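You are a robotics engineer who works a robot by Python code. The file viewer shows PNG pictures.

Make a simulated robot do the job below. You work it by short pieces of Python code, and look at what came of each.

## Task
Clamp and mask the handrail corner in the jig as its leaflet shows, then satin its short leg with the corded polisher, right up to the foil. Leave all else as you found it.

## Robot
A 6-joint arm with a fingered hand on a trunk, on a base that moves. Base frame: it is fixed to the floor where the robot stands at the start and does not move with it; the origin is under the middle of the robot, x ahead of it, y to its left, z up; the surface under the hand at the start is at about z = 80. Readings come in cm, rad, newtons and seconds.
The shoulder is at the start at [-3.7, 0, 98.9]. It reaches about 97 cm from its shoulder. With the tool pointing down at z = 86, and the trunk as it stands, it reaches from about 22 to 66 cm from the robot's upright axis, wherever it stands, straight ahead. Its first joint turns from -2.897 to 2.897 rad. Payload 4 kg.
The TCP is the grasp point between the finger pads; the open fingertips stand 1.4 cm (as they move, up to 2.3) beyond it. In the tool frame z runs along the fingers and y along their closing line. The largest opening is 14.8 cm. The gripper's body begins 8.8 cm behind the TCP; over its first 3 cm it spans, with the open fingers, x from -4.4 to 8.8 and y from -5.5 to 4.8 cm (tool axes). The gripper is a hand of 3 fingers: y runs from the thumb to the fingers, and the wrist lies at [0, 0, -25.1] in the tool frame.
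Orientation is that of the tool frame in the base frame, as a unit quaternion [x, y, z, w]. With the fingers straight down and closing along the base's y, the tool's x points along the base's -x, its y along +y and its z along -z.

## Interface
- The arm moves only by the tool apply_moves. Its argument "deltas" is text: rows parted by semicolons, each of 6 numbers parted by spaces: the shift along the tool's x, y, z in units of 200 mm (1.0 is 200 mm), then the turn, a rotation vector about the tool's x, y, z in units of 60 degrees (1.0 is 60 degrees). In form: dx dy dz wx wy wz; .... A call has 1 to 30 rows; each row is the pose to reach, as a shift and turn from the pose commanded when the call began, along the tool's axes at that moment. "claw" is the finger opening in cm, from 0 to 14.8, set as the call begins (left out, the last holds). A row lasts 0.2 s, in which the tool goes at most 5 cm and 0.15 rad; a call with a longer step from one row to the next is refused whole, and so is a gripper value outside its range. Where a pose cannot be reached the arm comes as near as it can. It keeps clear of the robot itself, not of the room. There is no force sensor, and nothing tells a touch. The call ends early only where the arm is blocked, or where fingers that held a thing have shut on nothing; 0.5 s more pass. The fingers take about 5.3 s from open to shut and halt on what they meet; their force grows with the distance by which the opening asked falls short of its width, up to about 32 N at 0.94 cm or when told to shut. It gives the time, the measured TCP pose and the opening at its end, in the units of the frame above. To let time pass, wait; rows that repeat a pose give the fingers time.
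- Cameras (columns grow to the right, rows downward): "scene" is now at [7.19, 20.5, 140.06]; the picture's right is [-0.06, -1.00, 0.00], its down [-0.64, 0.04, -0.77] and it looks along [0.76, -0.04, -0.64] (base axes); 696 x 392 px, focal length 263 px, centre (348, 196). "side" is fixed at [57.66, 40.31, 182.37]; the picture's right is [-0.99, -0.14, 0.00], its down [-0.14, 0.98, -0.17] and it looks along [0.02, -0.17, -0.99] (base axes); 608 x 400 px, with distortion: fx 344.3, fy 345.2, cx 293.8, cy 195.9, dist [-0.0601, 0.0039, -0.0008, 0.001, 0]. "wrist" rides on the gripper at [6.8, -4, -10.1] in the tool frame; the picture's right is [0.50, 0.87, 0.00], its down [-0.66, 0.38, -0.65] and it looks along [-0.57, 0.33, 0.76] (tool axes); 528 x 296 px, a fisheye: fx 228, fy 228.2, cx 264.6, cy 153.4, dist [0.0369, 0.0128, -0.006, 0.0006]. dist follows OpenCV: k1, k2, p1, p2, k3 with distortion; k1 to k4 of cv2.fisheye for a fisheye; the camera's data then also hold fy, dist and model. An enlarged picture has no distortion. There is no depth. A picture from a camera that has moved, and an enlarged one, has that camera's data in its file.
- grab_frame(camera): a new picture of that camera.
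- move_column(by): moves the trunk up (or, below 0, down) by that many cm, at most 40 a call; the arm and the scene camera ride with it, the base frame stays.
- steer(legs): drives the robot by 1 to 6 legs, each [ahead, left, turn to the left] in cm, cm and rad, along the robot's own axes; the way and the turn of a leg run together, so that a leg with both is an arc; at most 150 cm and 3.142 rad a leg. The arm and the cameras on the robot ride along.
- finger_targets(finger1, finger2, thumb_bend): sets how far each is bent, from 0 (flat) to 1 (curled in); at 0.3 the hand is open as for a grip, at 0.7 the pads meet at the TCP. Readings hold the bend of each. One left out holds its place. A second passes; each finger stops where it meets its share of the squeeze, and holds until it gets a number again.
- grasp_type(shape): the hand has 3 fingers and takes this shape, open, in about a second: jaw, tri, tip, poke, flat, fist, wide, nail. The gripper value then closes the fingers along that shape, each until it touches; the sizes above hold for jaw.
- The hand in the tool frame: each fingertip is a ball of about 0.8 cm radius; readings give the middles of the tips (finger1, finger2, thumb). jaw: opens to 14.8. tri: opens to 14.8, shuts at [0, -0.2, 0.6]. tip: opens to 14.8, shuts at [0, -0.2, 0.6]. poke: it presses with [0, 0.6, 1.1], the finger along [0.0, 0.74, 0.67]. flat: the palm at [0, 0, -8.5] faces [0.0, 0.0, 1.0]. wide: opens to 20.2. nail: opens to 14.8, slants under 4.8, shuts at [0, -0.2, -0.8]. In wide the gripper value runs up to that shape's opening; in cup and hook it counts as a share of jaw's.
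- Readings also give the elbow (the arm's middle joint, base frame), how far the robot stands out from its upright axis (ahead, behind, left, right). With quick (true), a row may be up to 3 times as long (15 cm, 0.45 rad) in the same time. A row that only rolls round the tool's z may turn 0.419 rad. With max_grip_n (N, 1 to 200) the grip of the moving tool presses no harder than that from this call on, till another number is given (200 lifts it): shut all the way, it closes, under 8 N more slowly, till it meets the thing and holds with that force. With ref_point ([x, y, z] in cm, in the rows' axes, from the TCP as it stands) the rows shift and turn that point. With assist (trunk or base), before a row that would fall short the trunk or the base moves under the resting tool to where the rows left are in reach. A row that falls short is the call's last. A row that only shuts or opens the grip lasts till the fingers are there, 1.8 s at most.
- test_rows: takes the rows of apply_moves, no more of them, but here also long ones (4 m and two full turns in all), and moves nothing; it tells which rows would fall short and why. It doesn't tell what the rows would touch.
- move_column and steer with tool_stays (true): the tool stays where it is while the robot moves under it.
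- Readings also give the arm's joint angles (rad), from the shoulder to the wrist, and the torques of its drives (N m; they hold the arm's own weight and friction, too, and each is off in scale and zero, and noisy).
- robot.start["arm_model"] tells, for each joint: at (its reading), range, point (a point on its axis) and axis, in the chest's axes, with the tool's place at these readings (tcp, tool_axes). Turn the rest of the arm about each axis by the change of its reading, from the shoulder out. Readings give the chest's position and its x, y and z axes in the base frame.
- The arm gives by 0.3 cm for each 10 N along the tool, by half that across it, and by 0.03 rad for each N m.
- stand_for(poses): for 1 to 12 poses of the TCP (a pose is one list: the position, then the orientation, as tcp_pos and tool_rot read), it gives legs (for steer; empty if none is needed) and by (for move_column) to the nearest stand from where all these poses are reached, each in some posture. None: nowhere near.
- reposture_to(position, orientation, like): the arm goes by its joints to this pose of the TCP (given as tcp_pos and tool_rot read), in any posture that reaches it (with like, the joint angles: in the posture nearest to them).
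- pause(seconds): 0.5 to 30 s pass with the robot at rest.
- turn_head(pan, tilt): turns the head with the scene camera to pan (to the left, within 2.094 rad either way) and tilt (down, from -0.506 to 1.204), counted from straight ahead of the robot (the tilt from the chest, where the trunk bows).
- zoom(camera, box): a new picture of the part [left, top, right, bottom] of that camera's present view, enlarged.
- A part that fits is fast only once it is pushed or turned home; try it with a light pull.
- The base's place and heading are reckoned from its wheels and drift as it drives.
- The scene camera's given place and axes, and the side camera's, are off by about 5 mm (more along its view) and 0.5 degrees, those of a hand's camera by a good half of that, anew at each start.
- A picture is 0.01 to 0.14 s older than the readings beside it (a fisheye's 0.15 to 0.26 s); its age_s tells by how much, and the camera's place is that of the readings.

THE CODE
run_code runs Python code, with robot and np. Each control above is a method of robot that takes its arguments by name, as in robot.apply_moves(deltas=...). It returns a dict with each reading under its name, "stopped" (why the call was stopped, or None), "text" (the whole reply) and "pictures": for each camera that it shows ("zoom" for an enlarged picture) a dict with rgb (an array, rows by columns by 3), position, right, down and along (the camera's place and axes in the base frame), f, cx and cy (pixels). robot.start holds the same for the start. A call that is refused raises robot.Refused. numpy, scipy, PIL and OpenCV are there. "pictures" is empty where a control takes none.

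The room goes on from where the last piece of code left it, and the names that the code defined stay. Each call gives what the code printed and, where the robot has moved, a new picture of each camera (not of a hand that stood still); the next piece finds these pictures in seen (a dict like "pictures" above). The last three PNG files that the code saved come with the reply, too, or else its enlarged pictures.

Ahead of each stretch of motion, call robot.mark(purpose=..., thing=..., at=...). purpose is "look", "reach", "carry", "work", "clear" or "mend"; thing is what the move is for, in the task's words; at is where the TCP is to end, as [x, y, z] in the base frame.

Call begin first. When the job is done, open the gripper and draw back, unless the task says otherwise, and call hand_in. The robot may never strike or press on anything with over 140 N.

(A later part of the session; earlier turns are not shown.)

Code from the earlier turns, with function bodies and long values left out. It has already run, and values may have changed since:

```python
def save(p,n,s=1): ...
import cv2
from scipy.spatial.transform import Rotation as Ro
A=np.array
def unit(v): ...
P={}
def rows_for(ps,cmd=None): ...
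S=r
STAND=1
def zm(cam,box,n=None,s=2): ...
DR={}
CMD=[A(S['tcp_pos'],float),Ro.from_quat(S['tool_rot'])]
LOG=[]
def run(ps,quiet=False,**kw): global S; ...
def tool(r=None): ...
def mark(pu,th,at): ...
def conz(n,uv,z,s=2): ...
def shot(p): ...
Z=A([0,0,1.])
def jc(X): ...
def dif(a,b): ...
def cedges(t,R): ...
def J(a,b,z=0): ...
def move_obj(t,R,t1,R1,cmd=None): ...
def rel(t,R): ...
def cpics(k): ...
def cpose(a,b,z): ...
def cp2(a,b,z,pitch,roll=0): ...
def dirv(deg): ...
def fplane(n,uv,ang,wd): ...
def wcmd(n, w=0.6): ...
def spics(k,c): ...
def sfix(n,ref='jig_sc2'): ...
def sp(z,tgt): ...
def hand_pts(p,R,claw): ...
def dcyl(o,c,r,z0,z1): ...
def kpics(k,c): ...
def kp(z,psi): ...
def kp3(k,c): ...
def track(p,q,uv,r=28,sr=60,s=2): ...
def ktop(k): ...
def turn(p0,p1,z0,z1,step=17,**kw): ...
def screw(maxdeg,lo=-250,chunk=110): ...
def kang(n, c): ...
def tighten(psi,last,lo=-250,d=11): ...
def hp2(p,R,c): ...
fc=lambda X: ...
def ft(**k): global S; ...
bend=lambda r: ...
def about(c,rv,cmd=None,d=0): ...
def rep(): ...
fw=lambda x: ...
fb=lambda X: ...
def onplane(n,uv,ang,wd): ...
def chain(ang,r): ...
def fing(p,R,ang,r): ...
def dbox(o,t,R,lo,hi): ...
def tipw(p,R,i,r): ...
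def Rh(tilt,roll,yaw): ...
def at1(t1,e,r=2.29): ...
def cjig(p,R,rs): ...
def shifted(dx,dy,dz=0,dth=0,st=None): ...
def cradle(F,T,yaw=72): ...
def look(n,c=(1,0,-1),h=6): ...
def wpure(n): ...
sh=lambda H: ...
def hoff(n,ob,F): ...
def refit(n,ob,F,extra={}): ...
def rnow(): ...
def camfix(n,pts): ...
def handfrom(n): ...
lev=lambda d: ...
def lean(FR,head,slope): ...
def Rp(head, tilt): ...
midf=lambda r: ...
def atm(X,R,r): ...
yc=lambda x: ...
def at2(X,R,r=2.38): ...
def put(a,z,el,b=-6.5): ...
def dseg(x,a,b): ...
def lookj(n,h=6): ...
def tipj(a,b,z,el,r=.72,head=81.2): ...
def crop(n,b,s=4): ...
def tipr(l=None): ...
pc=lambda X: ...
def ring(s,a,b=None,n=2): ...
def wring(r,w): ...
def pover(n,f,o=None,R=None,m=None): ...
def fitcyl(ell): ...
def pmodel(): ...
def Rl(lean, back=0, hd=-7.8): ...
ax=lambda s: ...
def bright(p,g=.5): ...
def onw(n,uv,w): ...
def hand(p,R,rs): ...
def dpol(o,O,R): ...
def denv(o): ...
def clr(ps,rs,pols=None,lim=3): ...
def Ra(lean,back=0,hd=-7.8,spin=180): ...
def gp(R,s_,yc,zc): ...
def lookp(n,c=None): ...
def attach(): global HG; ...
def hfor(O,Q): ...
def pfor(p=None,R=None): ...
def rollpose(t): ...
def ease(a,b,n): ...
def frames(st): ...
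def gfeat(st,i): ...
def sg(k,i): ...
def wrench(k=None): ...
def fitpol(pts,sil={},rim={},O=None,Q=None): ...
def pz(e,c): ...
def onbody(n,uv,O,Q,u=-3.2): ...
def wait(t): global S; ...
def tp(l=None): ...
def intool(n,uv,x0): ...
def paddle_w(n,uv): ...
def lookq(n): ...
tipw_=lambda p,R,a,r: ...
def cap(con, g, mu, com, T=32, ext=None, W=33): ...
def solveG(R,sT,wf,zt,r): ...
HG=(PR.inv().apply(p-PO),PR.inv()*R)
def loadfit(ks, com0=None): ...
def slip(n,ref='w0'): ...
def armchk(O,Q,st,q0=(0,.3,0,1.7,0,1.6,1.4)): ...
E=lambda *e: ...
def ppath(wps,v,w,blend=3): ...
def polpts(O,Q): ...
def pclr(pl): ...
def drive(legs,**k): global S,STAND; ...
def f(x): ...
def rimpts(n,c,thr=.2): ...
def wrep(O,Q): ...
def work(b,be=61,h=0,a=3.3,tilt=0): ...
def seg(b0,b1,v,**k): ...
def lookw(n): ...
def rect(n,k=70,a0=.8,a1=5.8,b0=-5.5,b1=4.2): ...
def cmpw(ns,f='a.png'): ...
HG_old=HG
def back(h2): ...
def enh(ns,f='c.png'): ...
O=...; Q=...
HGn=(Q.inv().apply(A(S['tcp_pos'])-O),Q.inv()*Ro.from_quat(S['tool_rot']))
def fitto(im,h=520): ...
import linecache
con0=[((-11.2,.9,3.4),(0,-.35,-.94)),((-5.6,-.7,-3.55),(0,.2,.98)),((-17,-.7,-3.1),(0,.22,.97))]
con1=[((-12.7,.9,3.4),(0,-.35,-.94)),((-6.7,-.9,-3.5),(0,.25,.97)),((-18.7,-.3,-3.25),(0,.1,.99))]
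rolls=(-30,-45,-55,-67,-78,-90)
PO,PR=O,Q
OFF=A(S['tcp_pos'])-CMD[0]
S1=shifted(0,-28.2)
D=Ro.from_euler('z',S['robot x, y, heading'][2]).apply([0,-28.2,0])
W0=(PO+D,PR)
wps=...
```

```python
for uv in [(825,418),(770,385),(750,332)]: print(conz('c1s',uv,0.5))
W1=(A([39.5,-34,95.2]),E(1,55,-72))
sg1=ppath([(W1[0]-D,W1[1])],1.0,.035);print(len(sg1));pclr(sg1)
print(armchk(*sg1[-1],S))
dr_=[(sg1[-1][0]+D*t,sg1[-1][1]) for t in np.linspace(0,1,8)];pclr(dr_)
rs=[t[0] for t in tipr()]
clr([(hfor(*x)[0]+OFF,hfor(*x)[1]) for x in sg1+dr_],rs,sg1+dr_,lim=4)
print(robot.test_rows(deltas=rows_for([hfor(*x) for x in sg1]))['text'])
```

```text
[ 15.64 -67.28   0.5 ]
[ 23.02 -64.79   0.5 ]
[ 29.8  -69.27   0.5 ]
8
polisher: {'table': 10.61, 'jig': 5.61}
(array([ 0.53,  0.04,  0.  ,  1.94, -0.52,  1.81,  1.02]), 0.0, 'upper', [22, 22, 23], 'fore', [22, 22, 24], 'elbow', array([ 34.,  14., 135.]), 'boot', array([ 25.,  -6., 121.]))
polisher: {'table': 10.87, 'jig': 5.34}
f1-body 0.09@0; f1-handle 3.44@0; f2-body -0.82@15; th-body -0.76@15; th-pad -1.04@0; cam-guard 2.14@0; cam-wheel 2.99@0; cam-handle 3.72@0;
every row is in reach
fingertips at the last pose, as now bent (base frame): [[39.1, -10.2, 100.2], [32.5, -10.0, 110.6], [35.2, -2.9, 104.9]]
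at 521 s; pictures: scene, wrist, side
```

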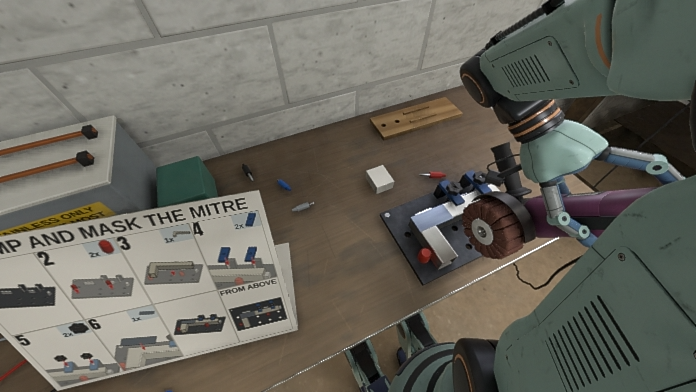

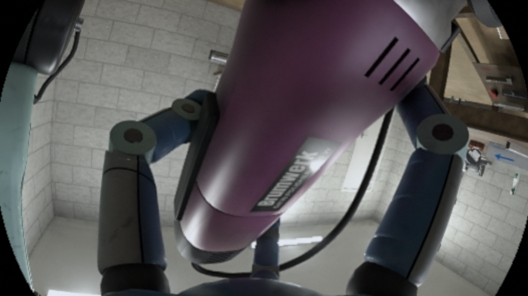

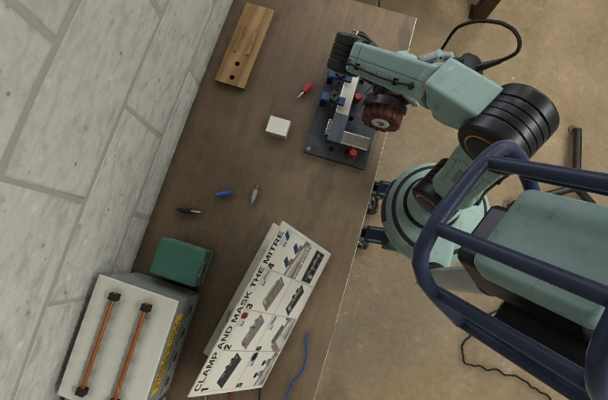

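```python
END=pz([-5.5,0,-44],[66.4,-29.8,83.6])
mark('carry','corded polisher',hfor(*END)[0]+OFF)
run([hfor(*x) for x in sg1])
drive([[0,-28.2,0]])
print(S['stopped'],tipr());slip('w12','w11')
PO,PR=pfor();print(PO,PR.as_euler('ZYX',degrees=True))
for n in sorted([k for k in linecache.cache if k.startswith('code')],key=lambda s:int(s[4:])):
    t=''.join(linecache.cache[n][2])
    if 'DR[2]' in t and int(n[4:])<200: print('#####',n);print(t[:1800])
```

```text
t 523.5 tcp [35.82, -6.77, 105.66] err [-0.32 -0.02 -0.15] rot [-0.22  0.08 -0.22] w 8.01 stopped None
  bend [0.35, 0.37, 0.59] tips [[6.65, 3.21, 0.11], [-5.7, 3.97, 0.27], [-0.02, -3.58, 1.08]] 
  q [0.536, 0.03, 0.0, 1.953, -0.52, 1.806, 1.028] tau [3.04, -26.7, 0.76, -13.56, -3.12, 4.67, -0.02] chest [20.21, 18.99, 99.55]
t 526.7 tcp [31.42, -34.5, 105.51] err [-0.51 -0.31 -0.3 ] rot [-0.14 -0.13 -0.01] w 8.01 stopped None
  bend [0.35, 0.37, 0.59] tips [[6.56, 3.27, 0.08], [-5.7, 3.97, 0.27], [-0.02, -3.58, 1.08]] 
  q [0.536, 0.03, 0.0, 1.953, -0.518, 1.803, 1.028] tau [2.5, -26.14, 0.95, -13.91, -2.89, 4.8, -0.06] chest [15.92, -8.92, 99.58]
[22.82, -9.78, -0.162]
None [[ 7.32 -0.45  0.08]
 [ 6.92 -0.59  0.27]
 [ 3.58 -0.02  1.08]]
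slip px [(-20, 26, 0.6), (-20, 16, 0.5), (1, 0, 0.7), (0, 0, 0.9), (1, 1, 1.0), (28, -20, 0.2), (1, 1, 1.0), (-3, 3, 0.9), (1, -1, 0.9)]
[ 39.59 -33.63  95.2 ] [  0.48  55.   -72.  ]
at 527 s; pictures: scene, wrist, side, 1047_zoom.png
```

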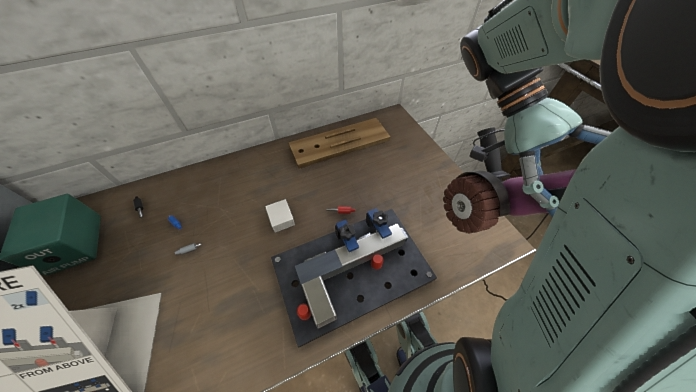

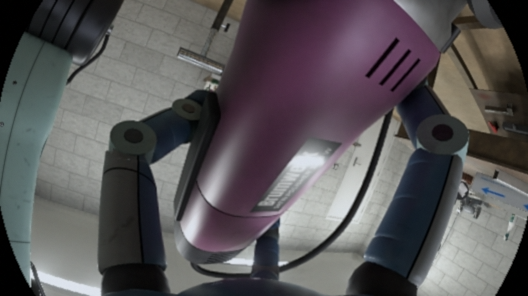

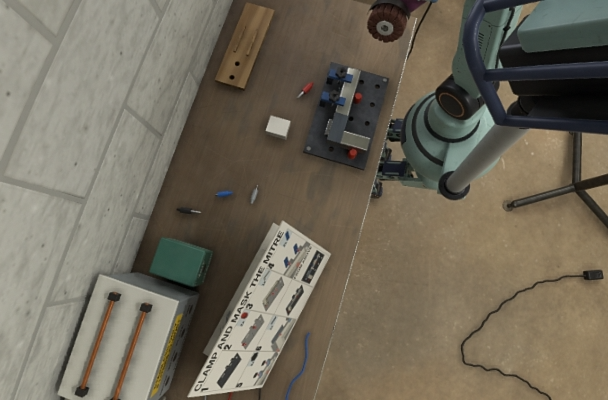

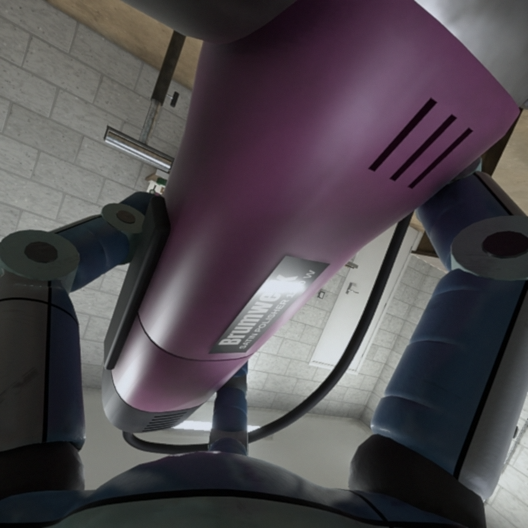

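```python
lookw('t10');enh(['t8','t10'])
print(STAND)
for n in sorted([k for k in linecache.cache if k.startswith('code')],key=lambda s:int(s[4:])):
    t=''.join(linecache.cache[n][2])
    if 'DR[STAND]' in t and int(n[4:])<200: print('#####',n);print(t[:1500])
```

```text
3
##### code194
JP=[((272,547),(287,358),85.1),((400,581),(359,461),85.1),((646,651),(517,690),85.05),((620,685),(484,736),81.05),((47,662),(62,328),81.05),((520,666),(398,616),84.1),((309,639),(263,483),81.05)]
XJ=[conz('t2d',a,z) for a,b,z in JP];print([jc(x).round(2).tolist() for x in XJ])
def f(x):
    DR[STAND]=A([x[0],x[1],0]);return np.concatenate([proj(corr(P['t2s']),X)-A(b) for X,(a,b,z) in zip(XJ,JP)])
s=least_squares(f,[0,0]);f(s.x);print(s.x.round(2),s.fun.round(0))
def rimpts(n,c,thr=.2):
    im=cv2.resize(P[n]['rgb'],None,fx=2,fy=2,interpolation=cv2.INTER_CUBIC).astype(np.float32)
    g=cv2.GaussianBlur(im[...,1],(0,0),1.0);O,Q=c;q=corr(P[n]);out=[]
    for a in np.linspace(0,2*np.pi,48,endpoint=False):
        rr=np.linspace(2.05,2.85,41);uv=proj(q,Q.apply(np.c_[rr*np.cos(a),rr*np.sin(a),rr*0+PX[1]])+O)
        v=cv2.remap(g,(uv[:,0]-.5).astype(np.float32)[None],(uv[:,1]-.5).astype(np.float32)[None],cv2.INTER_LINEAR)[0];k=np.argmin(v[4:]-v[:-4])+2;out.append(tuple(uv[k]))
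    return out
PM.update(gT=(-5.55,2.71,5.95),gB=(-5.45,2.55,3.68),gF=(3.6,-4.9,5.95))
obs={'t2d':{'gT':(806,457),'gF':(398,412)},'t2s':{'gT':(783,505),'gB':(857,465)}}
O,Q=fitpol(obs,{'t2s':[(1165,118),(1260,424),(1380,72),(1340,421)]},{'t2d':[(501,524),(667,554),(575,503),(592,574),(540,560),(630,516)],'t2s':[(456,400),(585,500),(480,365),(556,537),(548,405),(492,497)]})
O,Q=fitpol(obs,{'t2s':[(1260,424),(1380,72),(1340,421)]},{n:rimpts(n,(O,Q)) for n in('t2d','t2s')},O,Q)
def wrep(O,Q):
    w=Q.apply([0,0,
at 531 s; pictures: a.png, b.png, c.png
```

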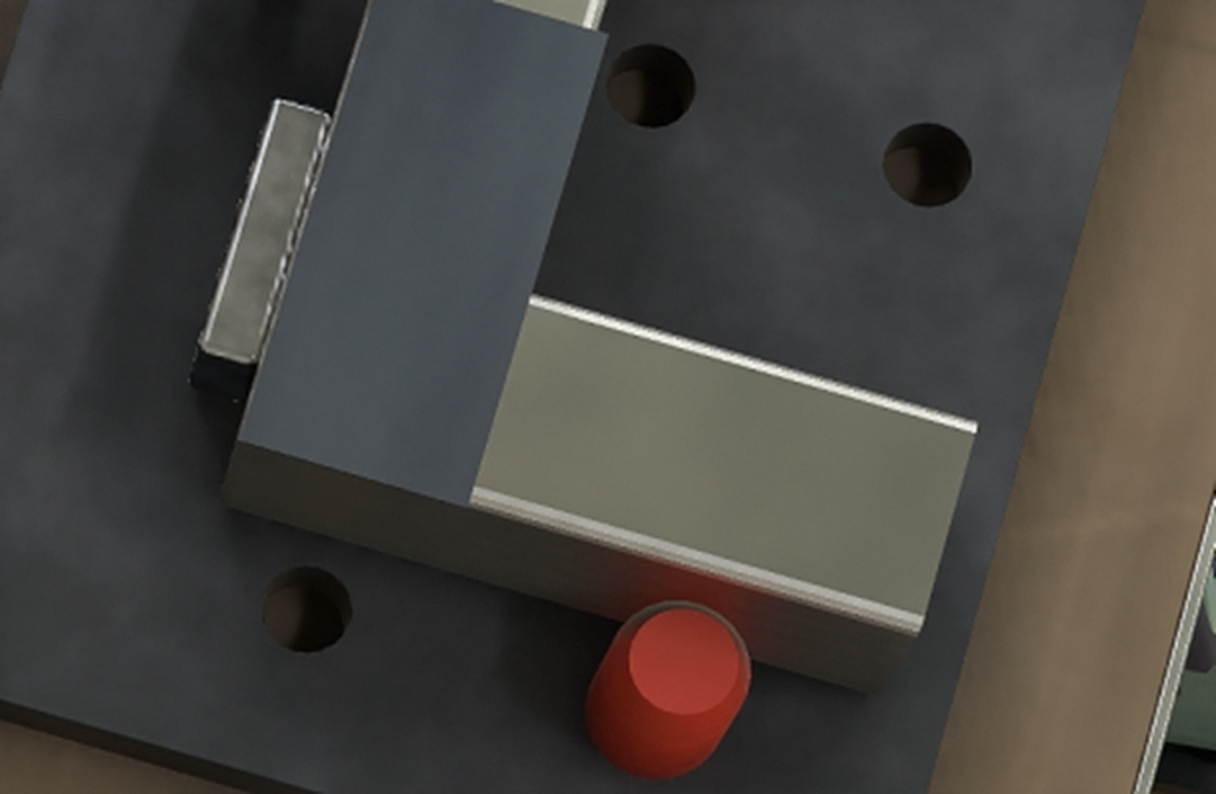

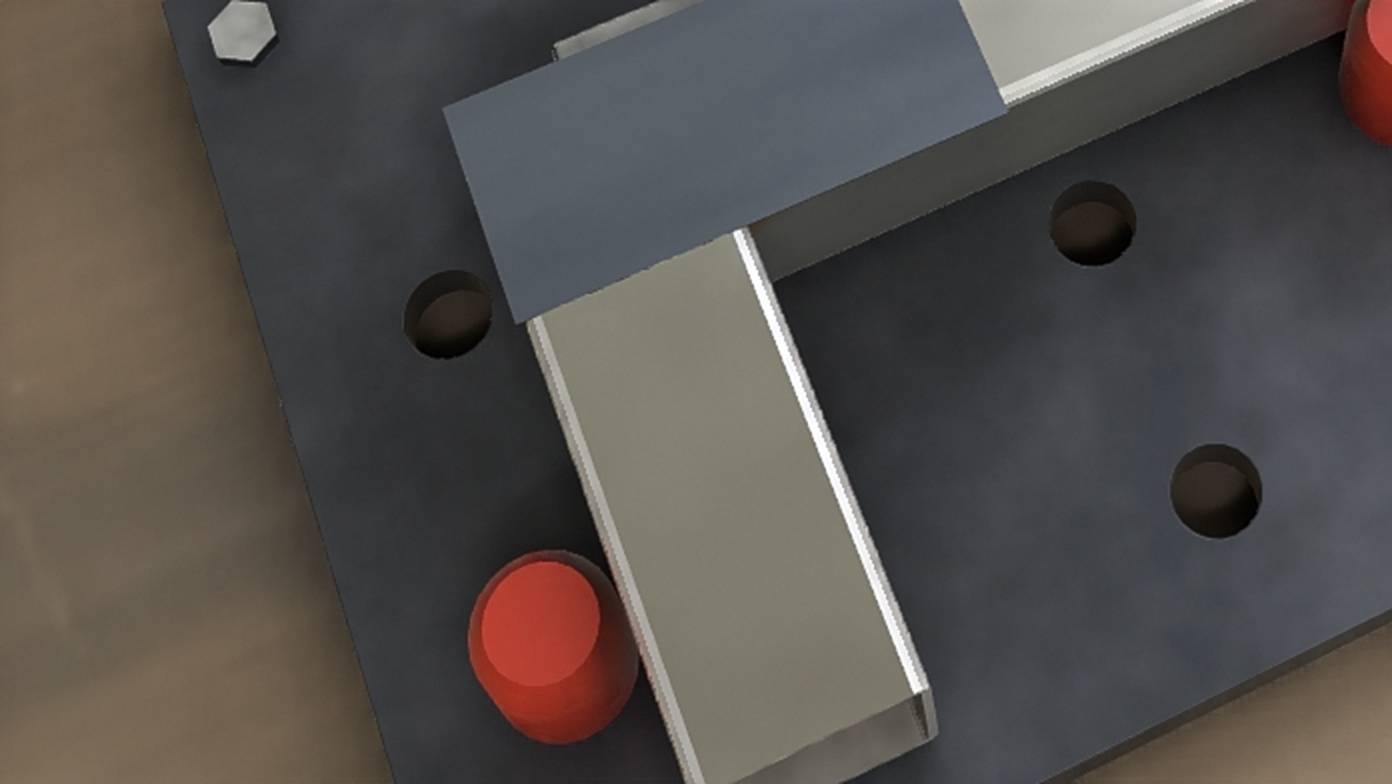

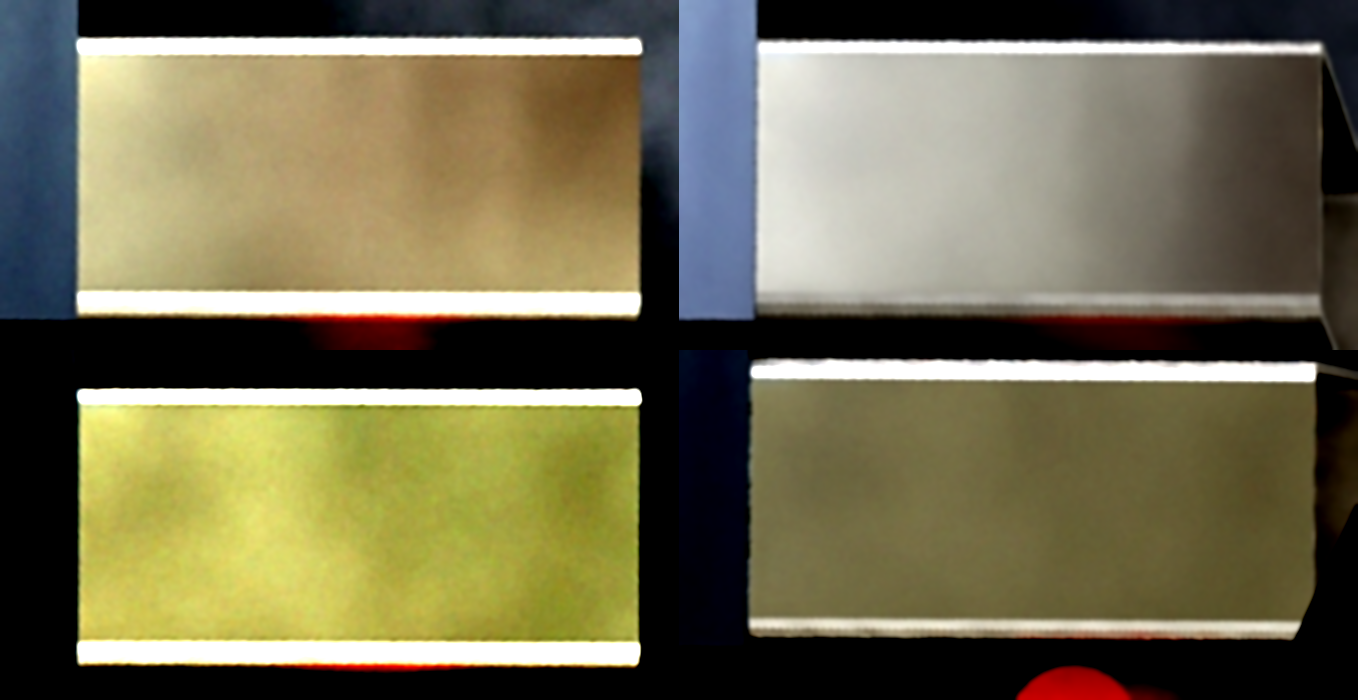

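```python
DR[3]=A([-.04,.38,0])
OFF=A(S['tcp_pos'])-CMD[0];print(OFF)
wps=[(A([47,-33,91.2]),E(5,51,-60)),(A([54.5,-32,88.2]),E(6,41,-51)),(A([63,-31,86.6]),E(1,23,-46)),pz([-5.5,2.5,-44],[66.4,-29.9,85.6])]
pl=ppath(wps,1.7,.055,blend=5);print(len(pl));pclr(pl)
rs=[t[0] for t in tipr()]
clr([(hfor(*x)[0]+OFF,hfor(*x)[1]) for x in pl],rs,pl,lim=3)
assert min(denv(polpts(*x))['jig'] for x in pl)>1.2 and len(pl)<=30
run([hfor(*x) for x in pl]);print(tipr(),wrench())
PO,PR=pfor();lookq('s1');slip('w13','w12')
```

```text
[-0.51 -0.31 -0.3 ]
26
polisher: {'table': 1.84, 'jig': 5.07}
f1-body 0.08@25; f2-body -0.82@25; th-body -0.76@25; th-pad -1.04@0; cam-guard 2.14@0; cam-wheel 2.99@0; f1-table 1.60@25;
t 538.7 tcp [57.9, -29.21, 85.42] err [-0.48 -0.32 -0.31] rot [0.14 0.6  0.21] w 8.04 stopped None
  bend [0.36, 0.36, 0.6] tips [[6.3, 3.55, 0.17], [-5.93, 3.97, 0.27], [-0.02, -3.47, 1.04]] 
  q [0.536, 0.41, 0.0, 1.733, 0.461, 1.262, 0.799] tau [2.89, -41.21, 0.8, -15.72, 2.3, 2.75, -0.42] chest [16.0, -8.81, 99.55]
[[ 7.23 -0.08  0.17]
 [ 7.12 -0.47  0.27]
 [ 3.47 -0.02  1.04]] [ 1.13 -0.45 32.75 -0.81 -0.96 -0.04]
slip px [(-16, 31, 0.6), (28, -27, 0.5), (1, 3, 0.7), (-4, 7, 0.9), (2, 2, 1.0), (-18, 22, 0.2), (0, 4, 1.0), (30, -16, 0.8), (-3, 15, 0.7)]
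at 544 s; pictures: scene, wrist, side, a.png, b.png, c.png
```

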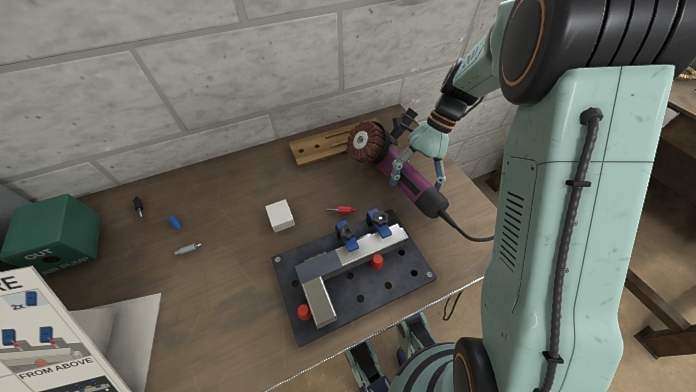

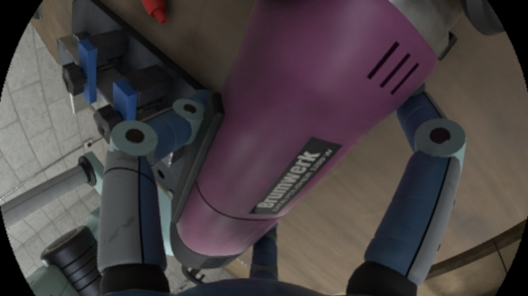

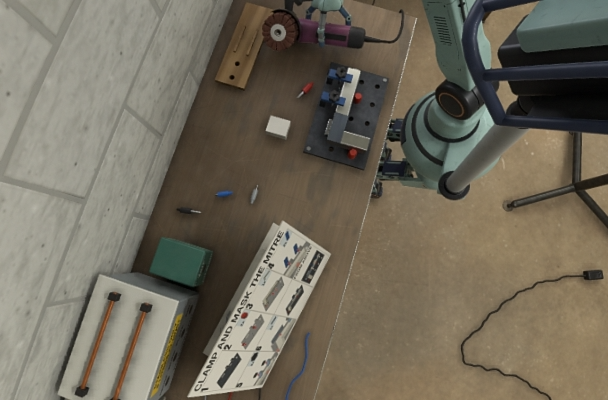

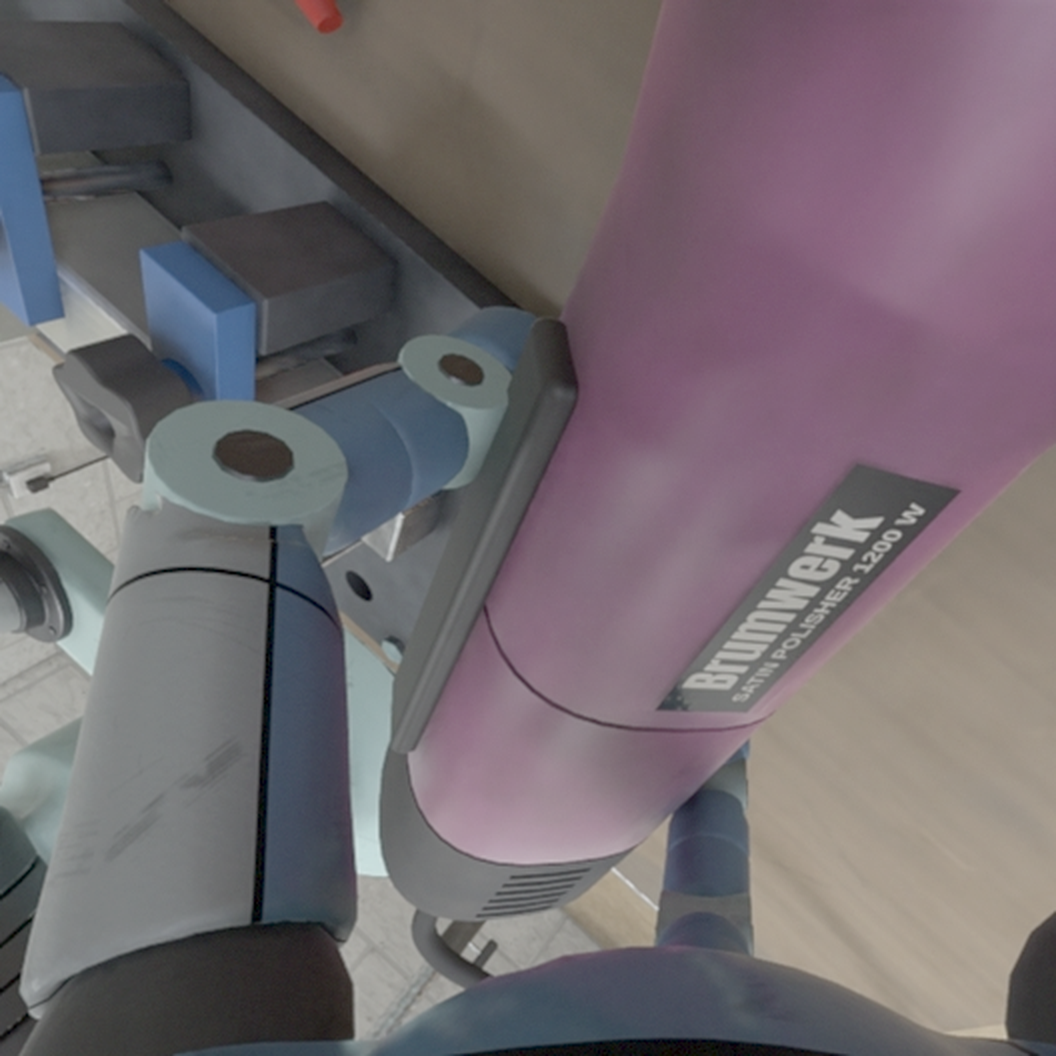

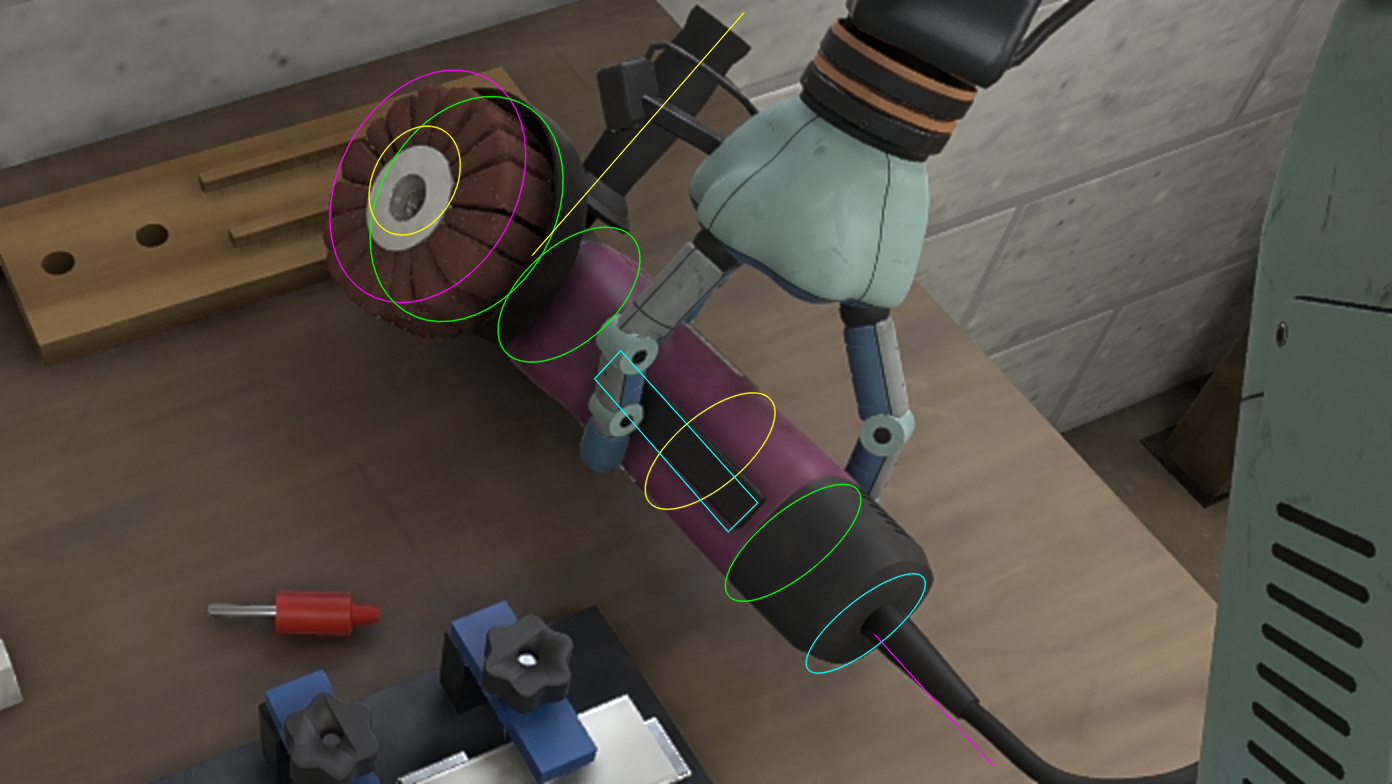

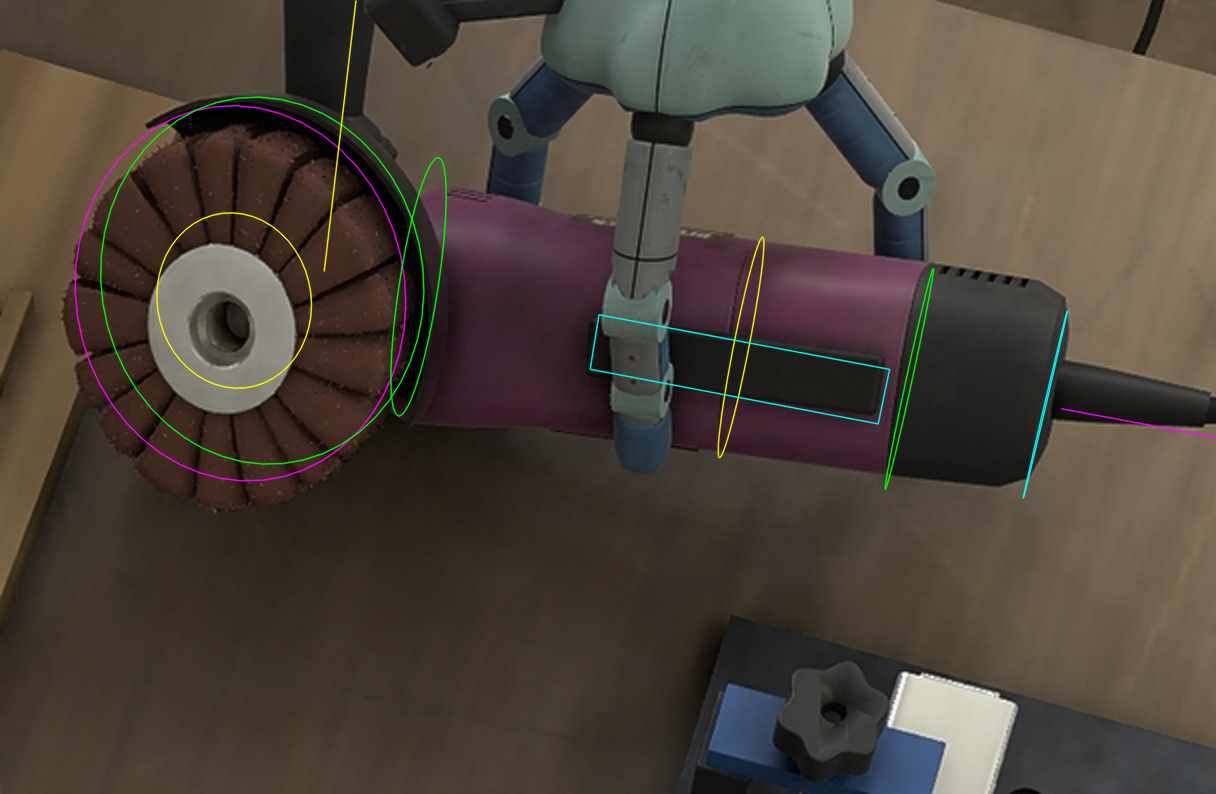

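```python
obs={'s1d':{'hub':(222,328),'gF':(146,125)},'s1s':{'hub':(410,197)}}
sl_={'s1d':[(750,239),(900,260),(720,451),(880,471),(1000,279),(960,483)],'s1s':[(790,421),(850,484),(660,509),(760,616)]}
O,Q=fitpol(obs,sl_)
O,Q=fitpol(obs,sl_,{n:rimpts(n,(O,Q))[::2] for n in obs},O,Q)
pover('s1s','a.png',O,Q);pover('s1d','b.png',O,Q)
p,R=tool()
print('tips',(R.apply(A(S['fingertips']))+p).round(2),'lean',np.degrees(np.arcsin(R.apply([0,0,1])@Ro.from_euler('z',-3,degrees=True).apply([0,1,0]))))
print([(O+Q.apply([s_,0,0])).round(2) for s_ in(0,-4.5,-13,-24)])
print('tips in pol',Q.inv().apply(R.apply(A(S['fingertips']))+p+DR[3]-O).round(2))
print(loadfit([len(LOG)-1]))
```

```text
fit [ 71.94 -30.6   84.15] [ -1.2  -0.1 -45.2] sd 0.12 max 0.28
fit [ 70.91 -30.6   84.15] [ -5.8   6.4 -46. ] sd 0.08 max 0.31
tips [[ 63.38 -33.05  82.68]
 [ 51.32 -31.7   84.21]
 [ 58.48 -25.71  86.14]] lean 28.769120496521413
[array([ 70.91, -30.6 ,  84.15]), array([ 66.46, -30.15,  84.65]), array([ 58.06, -29.29,  85.61]), array([ 47.19, -28.18,  86.84])]
tips in pol [[ -7.11  -0.33  -3.62]
 [-19.35  -0.35  -3.42]
 [-13.09   2.39   3.23]]
(array([33.26,  3.56,  2.13]), array([-0. ,  0.1, -0.2, -1.6,  1. , -1.1]))
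at 544 s; pictures: a.png, b.png
```

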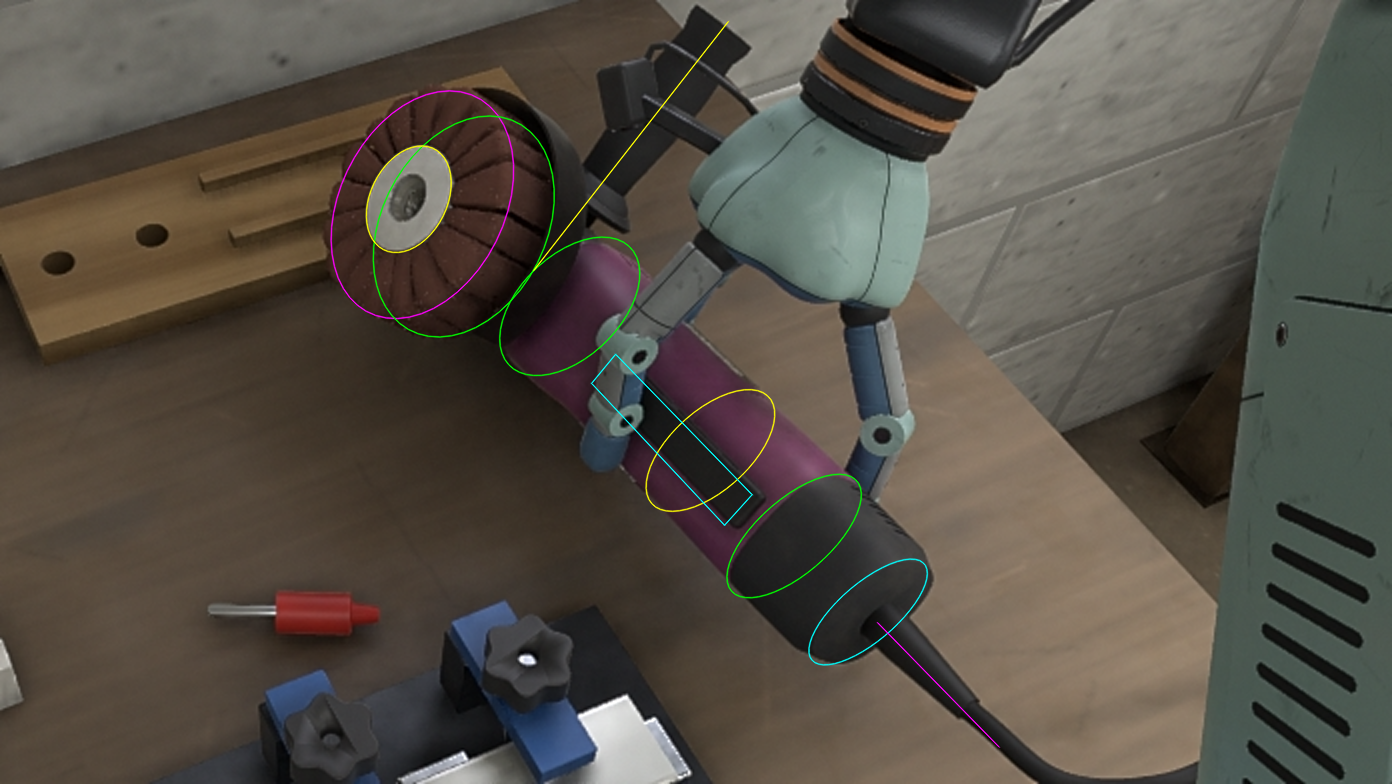

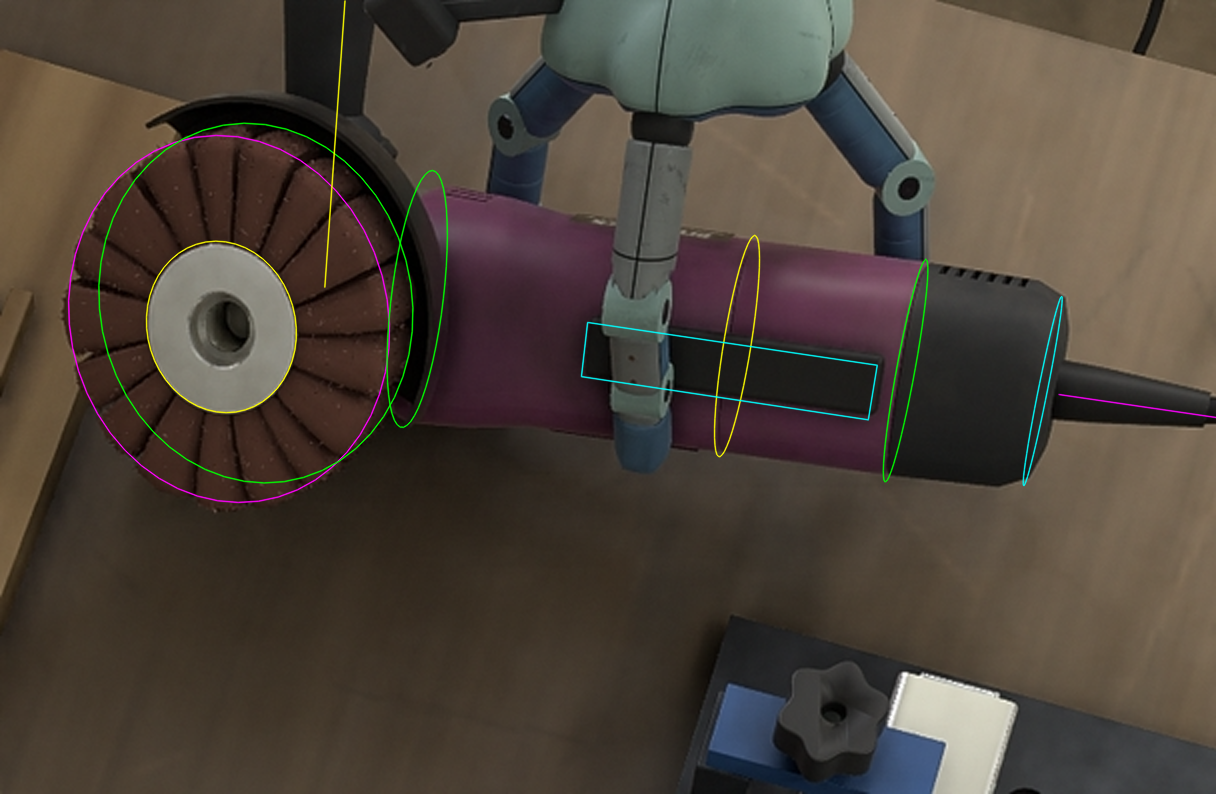

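```python
PO,PR=pz([-5.0,5.3,-45.6],[66.55,-30.15,84.75]);OFF=A(S['tcp_pos'])-CMD[0]+DR[3];attach()
T=pz([-6.2,1.6,-34],[66.55,-30.4,83.6])
pl=ppath([pz([-5.7,3,-38],[66.55,-30.3,84.4]),T],.5,.028,blend=1);print(len(pl));pclr(pl)
p,R=hfor(*T);print('tips',(R.apply(A(S['fingertips']))+p+OFF).round(2),armchk(*T,S))
run([hfor(*x) for x in pl]);print(tipr(),wrench())
p,R=tool();print('tips',(R.apply(A(S['fingertips']))+p).round(2))
PO,PR=pfor();lookq('s2')
```

```text
10
polisher: {'table': -0.15, 'jig': 5.37}
tips [[ 63.48 -32.39  80.89]
 [ 51.37 -30.78  81.57]
 [ 58.47 -25.6   85.24]] (array([0.61, 0.5 , 0.  , 1.72, 0.63, 1.34, 0.63]), 0.0, 'upper', [34, 29, 26], 'fore', [27, 30, 34], 'elbow', array([ 40., -25., 126.]), 'boot', array([ 39., -27.,  84.]))
t 547.9 tcp [57.91, -29.19, 83.92] err [-0.48 -0.25 -0.2 ] rot [-0.81 -0.62 -0.12] w 8.01 stopped None
  bend [0.36, 0.36, 0.6] tips [[6.09, 3.72, 0.18], [-6.03, 3.9, 0.21], [-0.02, -3.47, 1.04]] 
  q [0.62, 0.496, 0.0, 1.731, 0.632, 1.326, 0.609] tau [3.06, -37.95, 0.75, -12.39, 2.24, 2.75, -0.45] chest [15.97, -8.79, 99.55]
[[ 7.13  0.18  0.18]
 [ 7.17 -0.36  0.21]
 [ 3.47 -0.02  1.04]] [ 0.53 -0.09 23.51 -1.04 -0.78 -0.16]
tips [[ 63.31 -32.84  81.01]
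 [ 51.34 -31.08  81.72]
 [ 58.51 -25.9   85.31]]
at 551 s; pictures: scene, wrist, side, a.png, b.png, c.png
```

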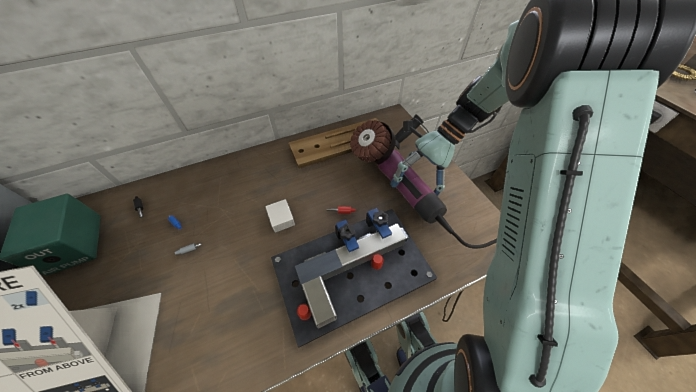

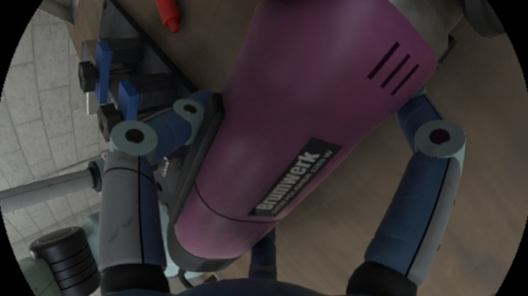

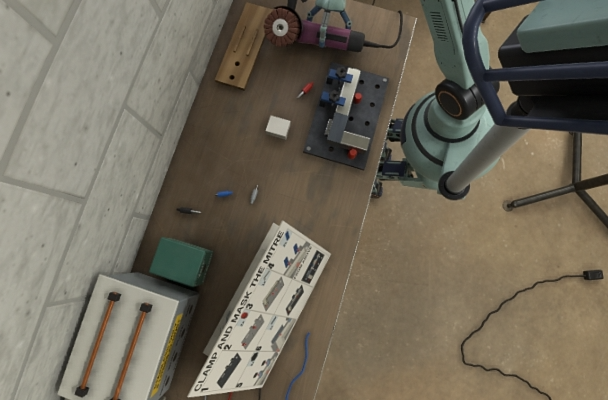

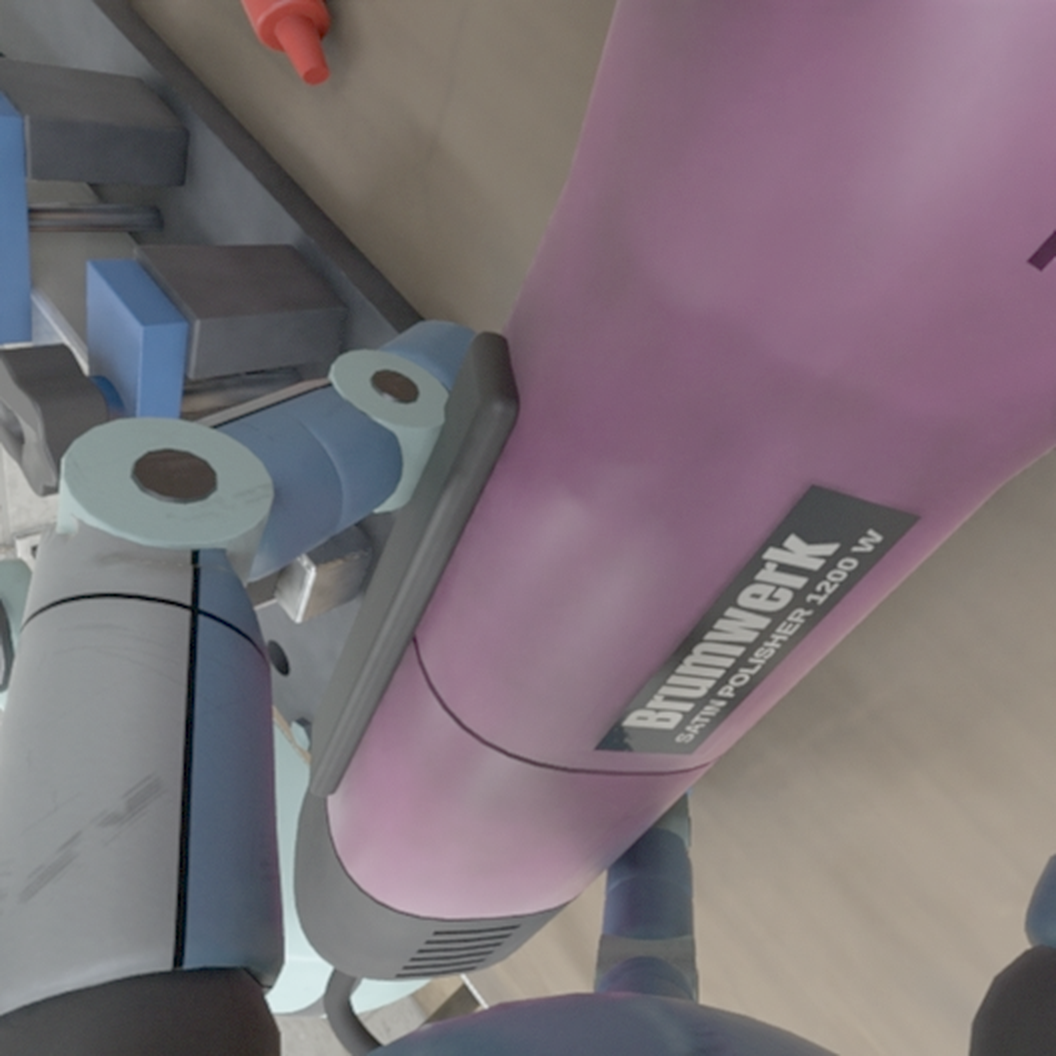

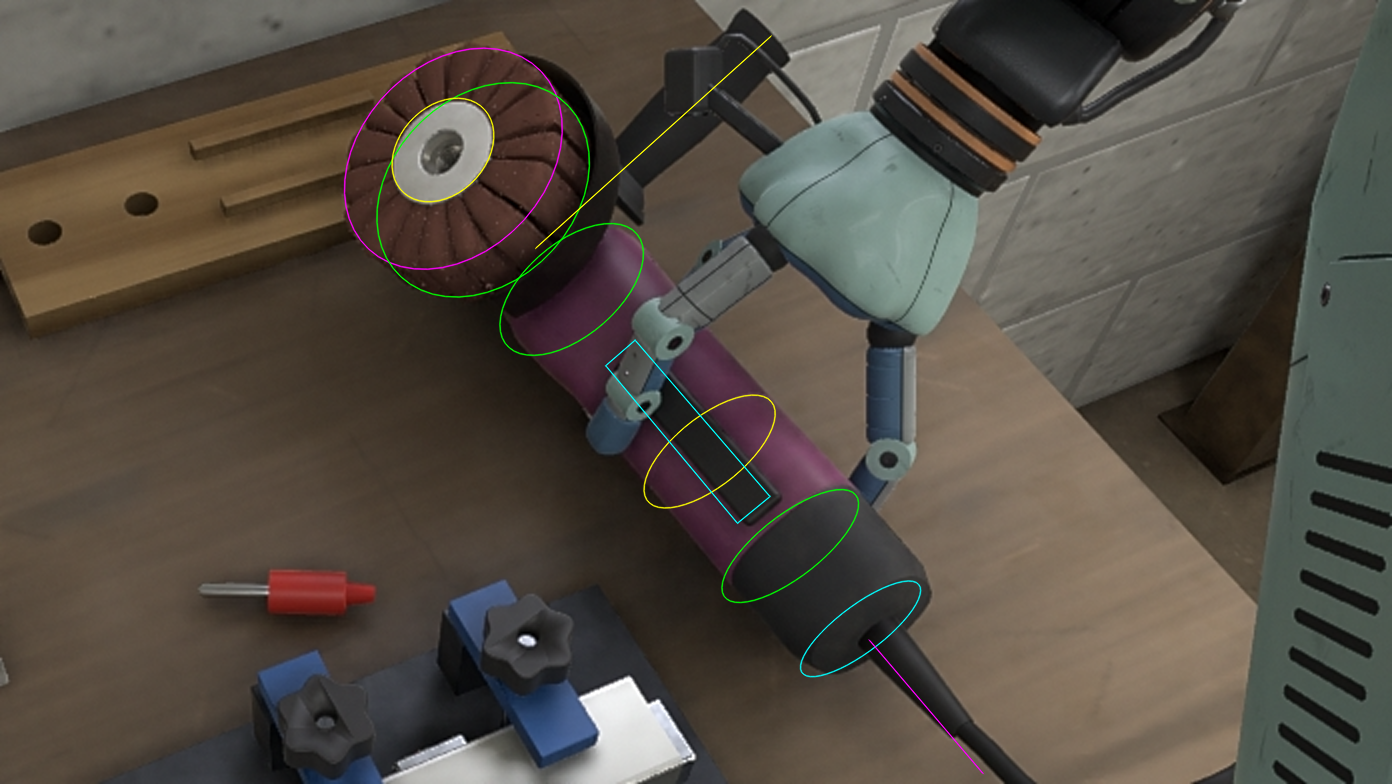

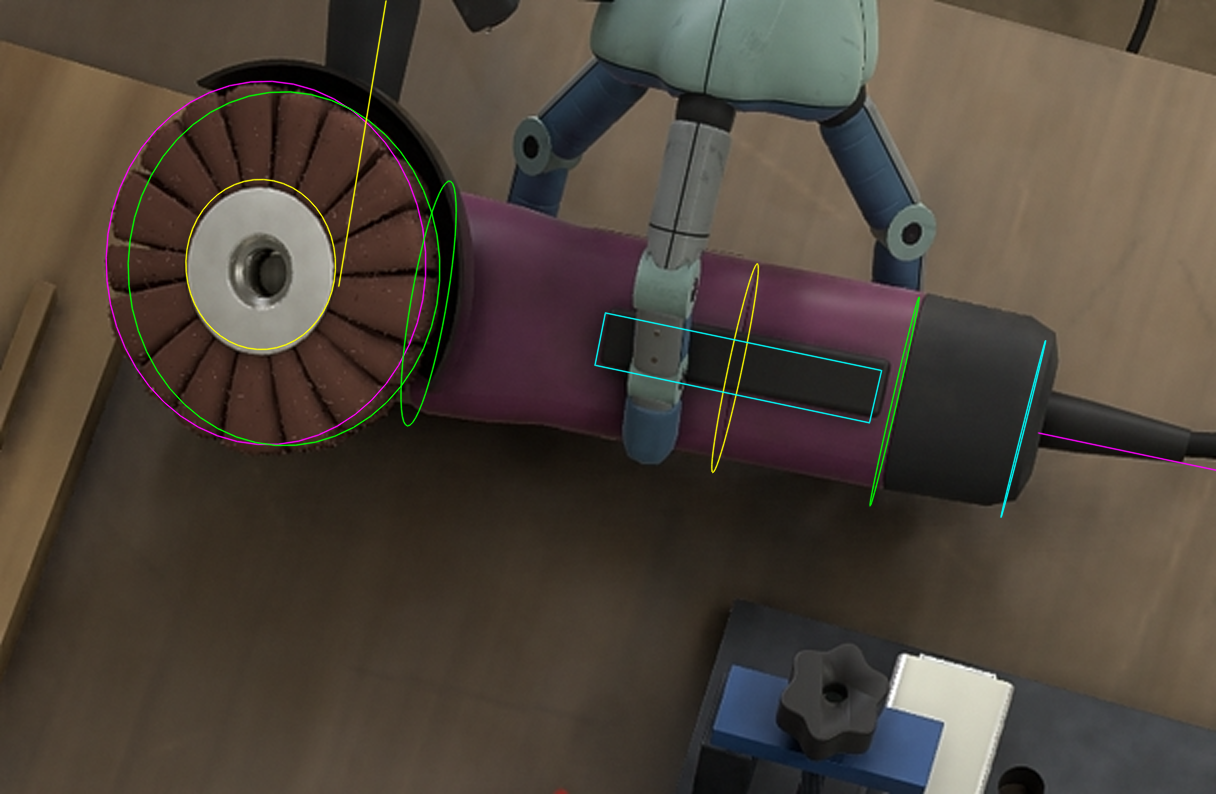

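```python
T=pz([-6.2,0.6,-33.5],[66.55,-30.45,83.25])
pl=ppath([T],.25,.015);print(len(pl))
run([hfor(*x) for x in pl]);print(tipr(),wrench())
p,R=tool();print('tips',(R.apply(A(S['fingertips']))+p).round(2))
PO,PR=pz([-5.3,0.6,-34],[66.55,-30.45,83.6]);lookq('s3')
```

```text
3
t 554.1 tcp [57.89, -29.24, 83.78] err [-0.5  -0.25  0.16] rot [-1.07 -1.18 -0.11] w 7.93 stopped None
  bend [0.36, 0.36, 0.59] tips [[6.09, 3.58, 0.25], [-6.08, 3.78, 0.32], [0.01, -3.61, 0.99]] 
  q [0.627, 0.496, 0.0, 1.745, 0.651, 1.311, 0.578] tau [2.01, -32.34, 0.4, -9.9, 1.93, 2.27, -0.3] chest [15.86, -8.74, 99.41]
[[ 7.06  0.06  0.25]
 [ 7.16 -0.23  0.32]
 [ 3.61  0.01  0.99]] [ 1.14  1.08 12.76 -0.17 -0.57 -0.14]
tips [[ 63.4  -32.73  81.05]
 [ 51.36 -30.96  81.39]
 [ 58.49 -25.88  85.32]]
at 557 s; pictures: scene, wrist, side, a.png, b.png, c.png
```

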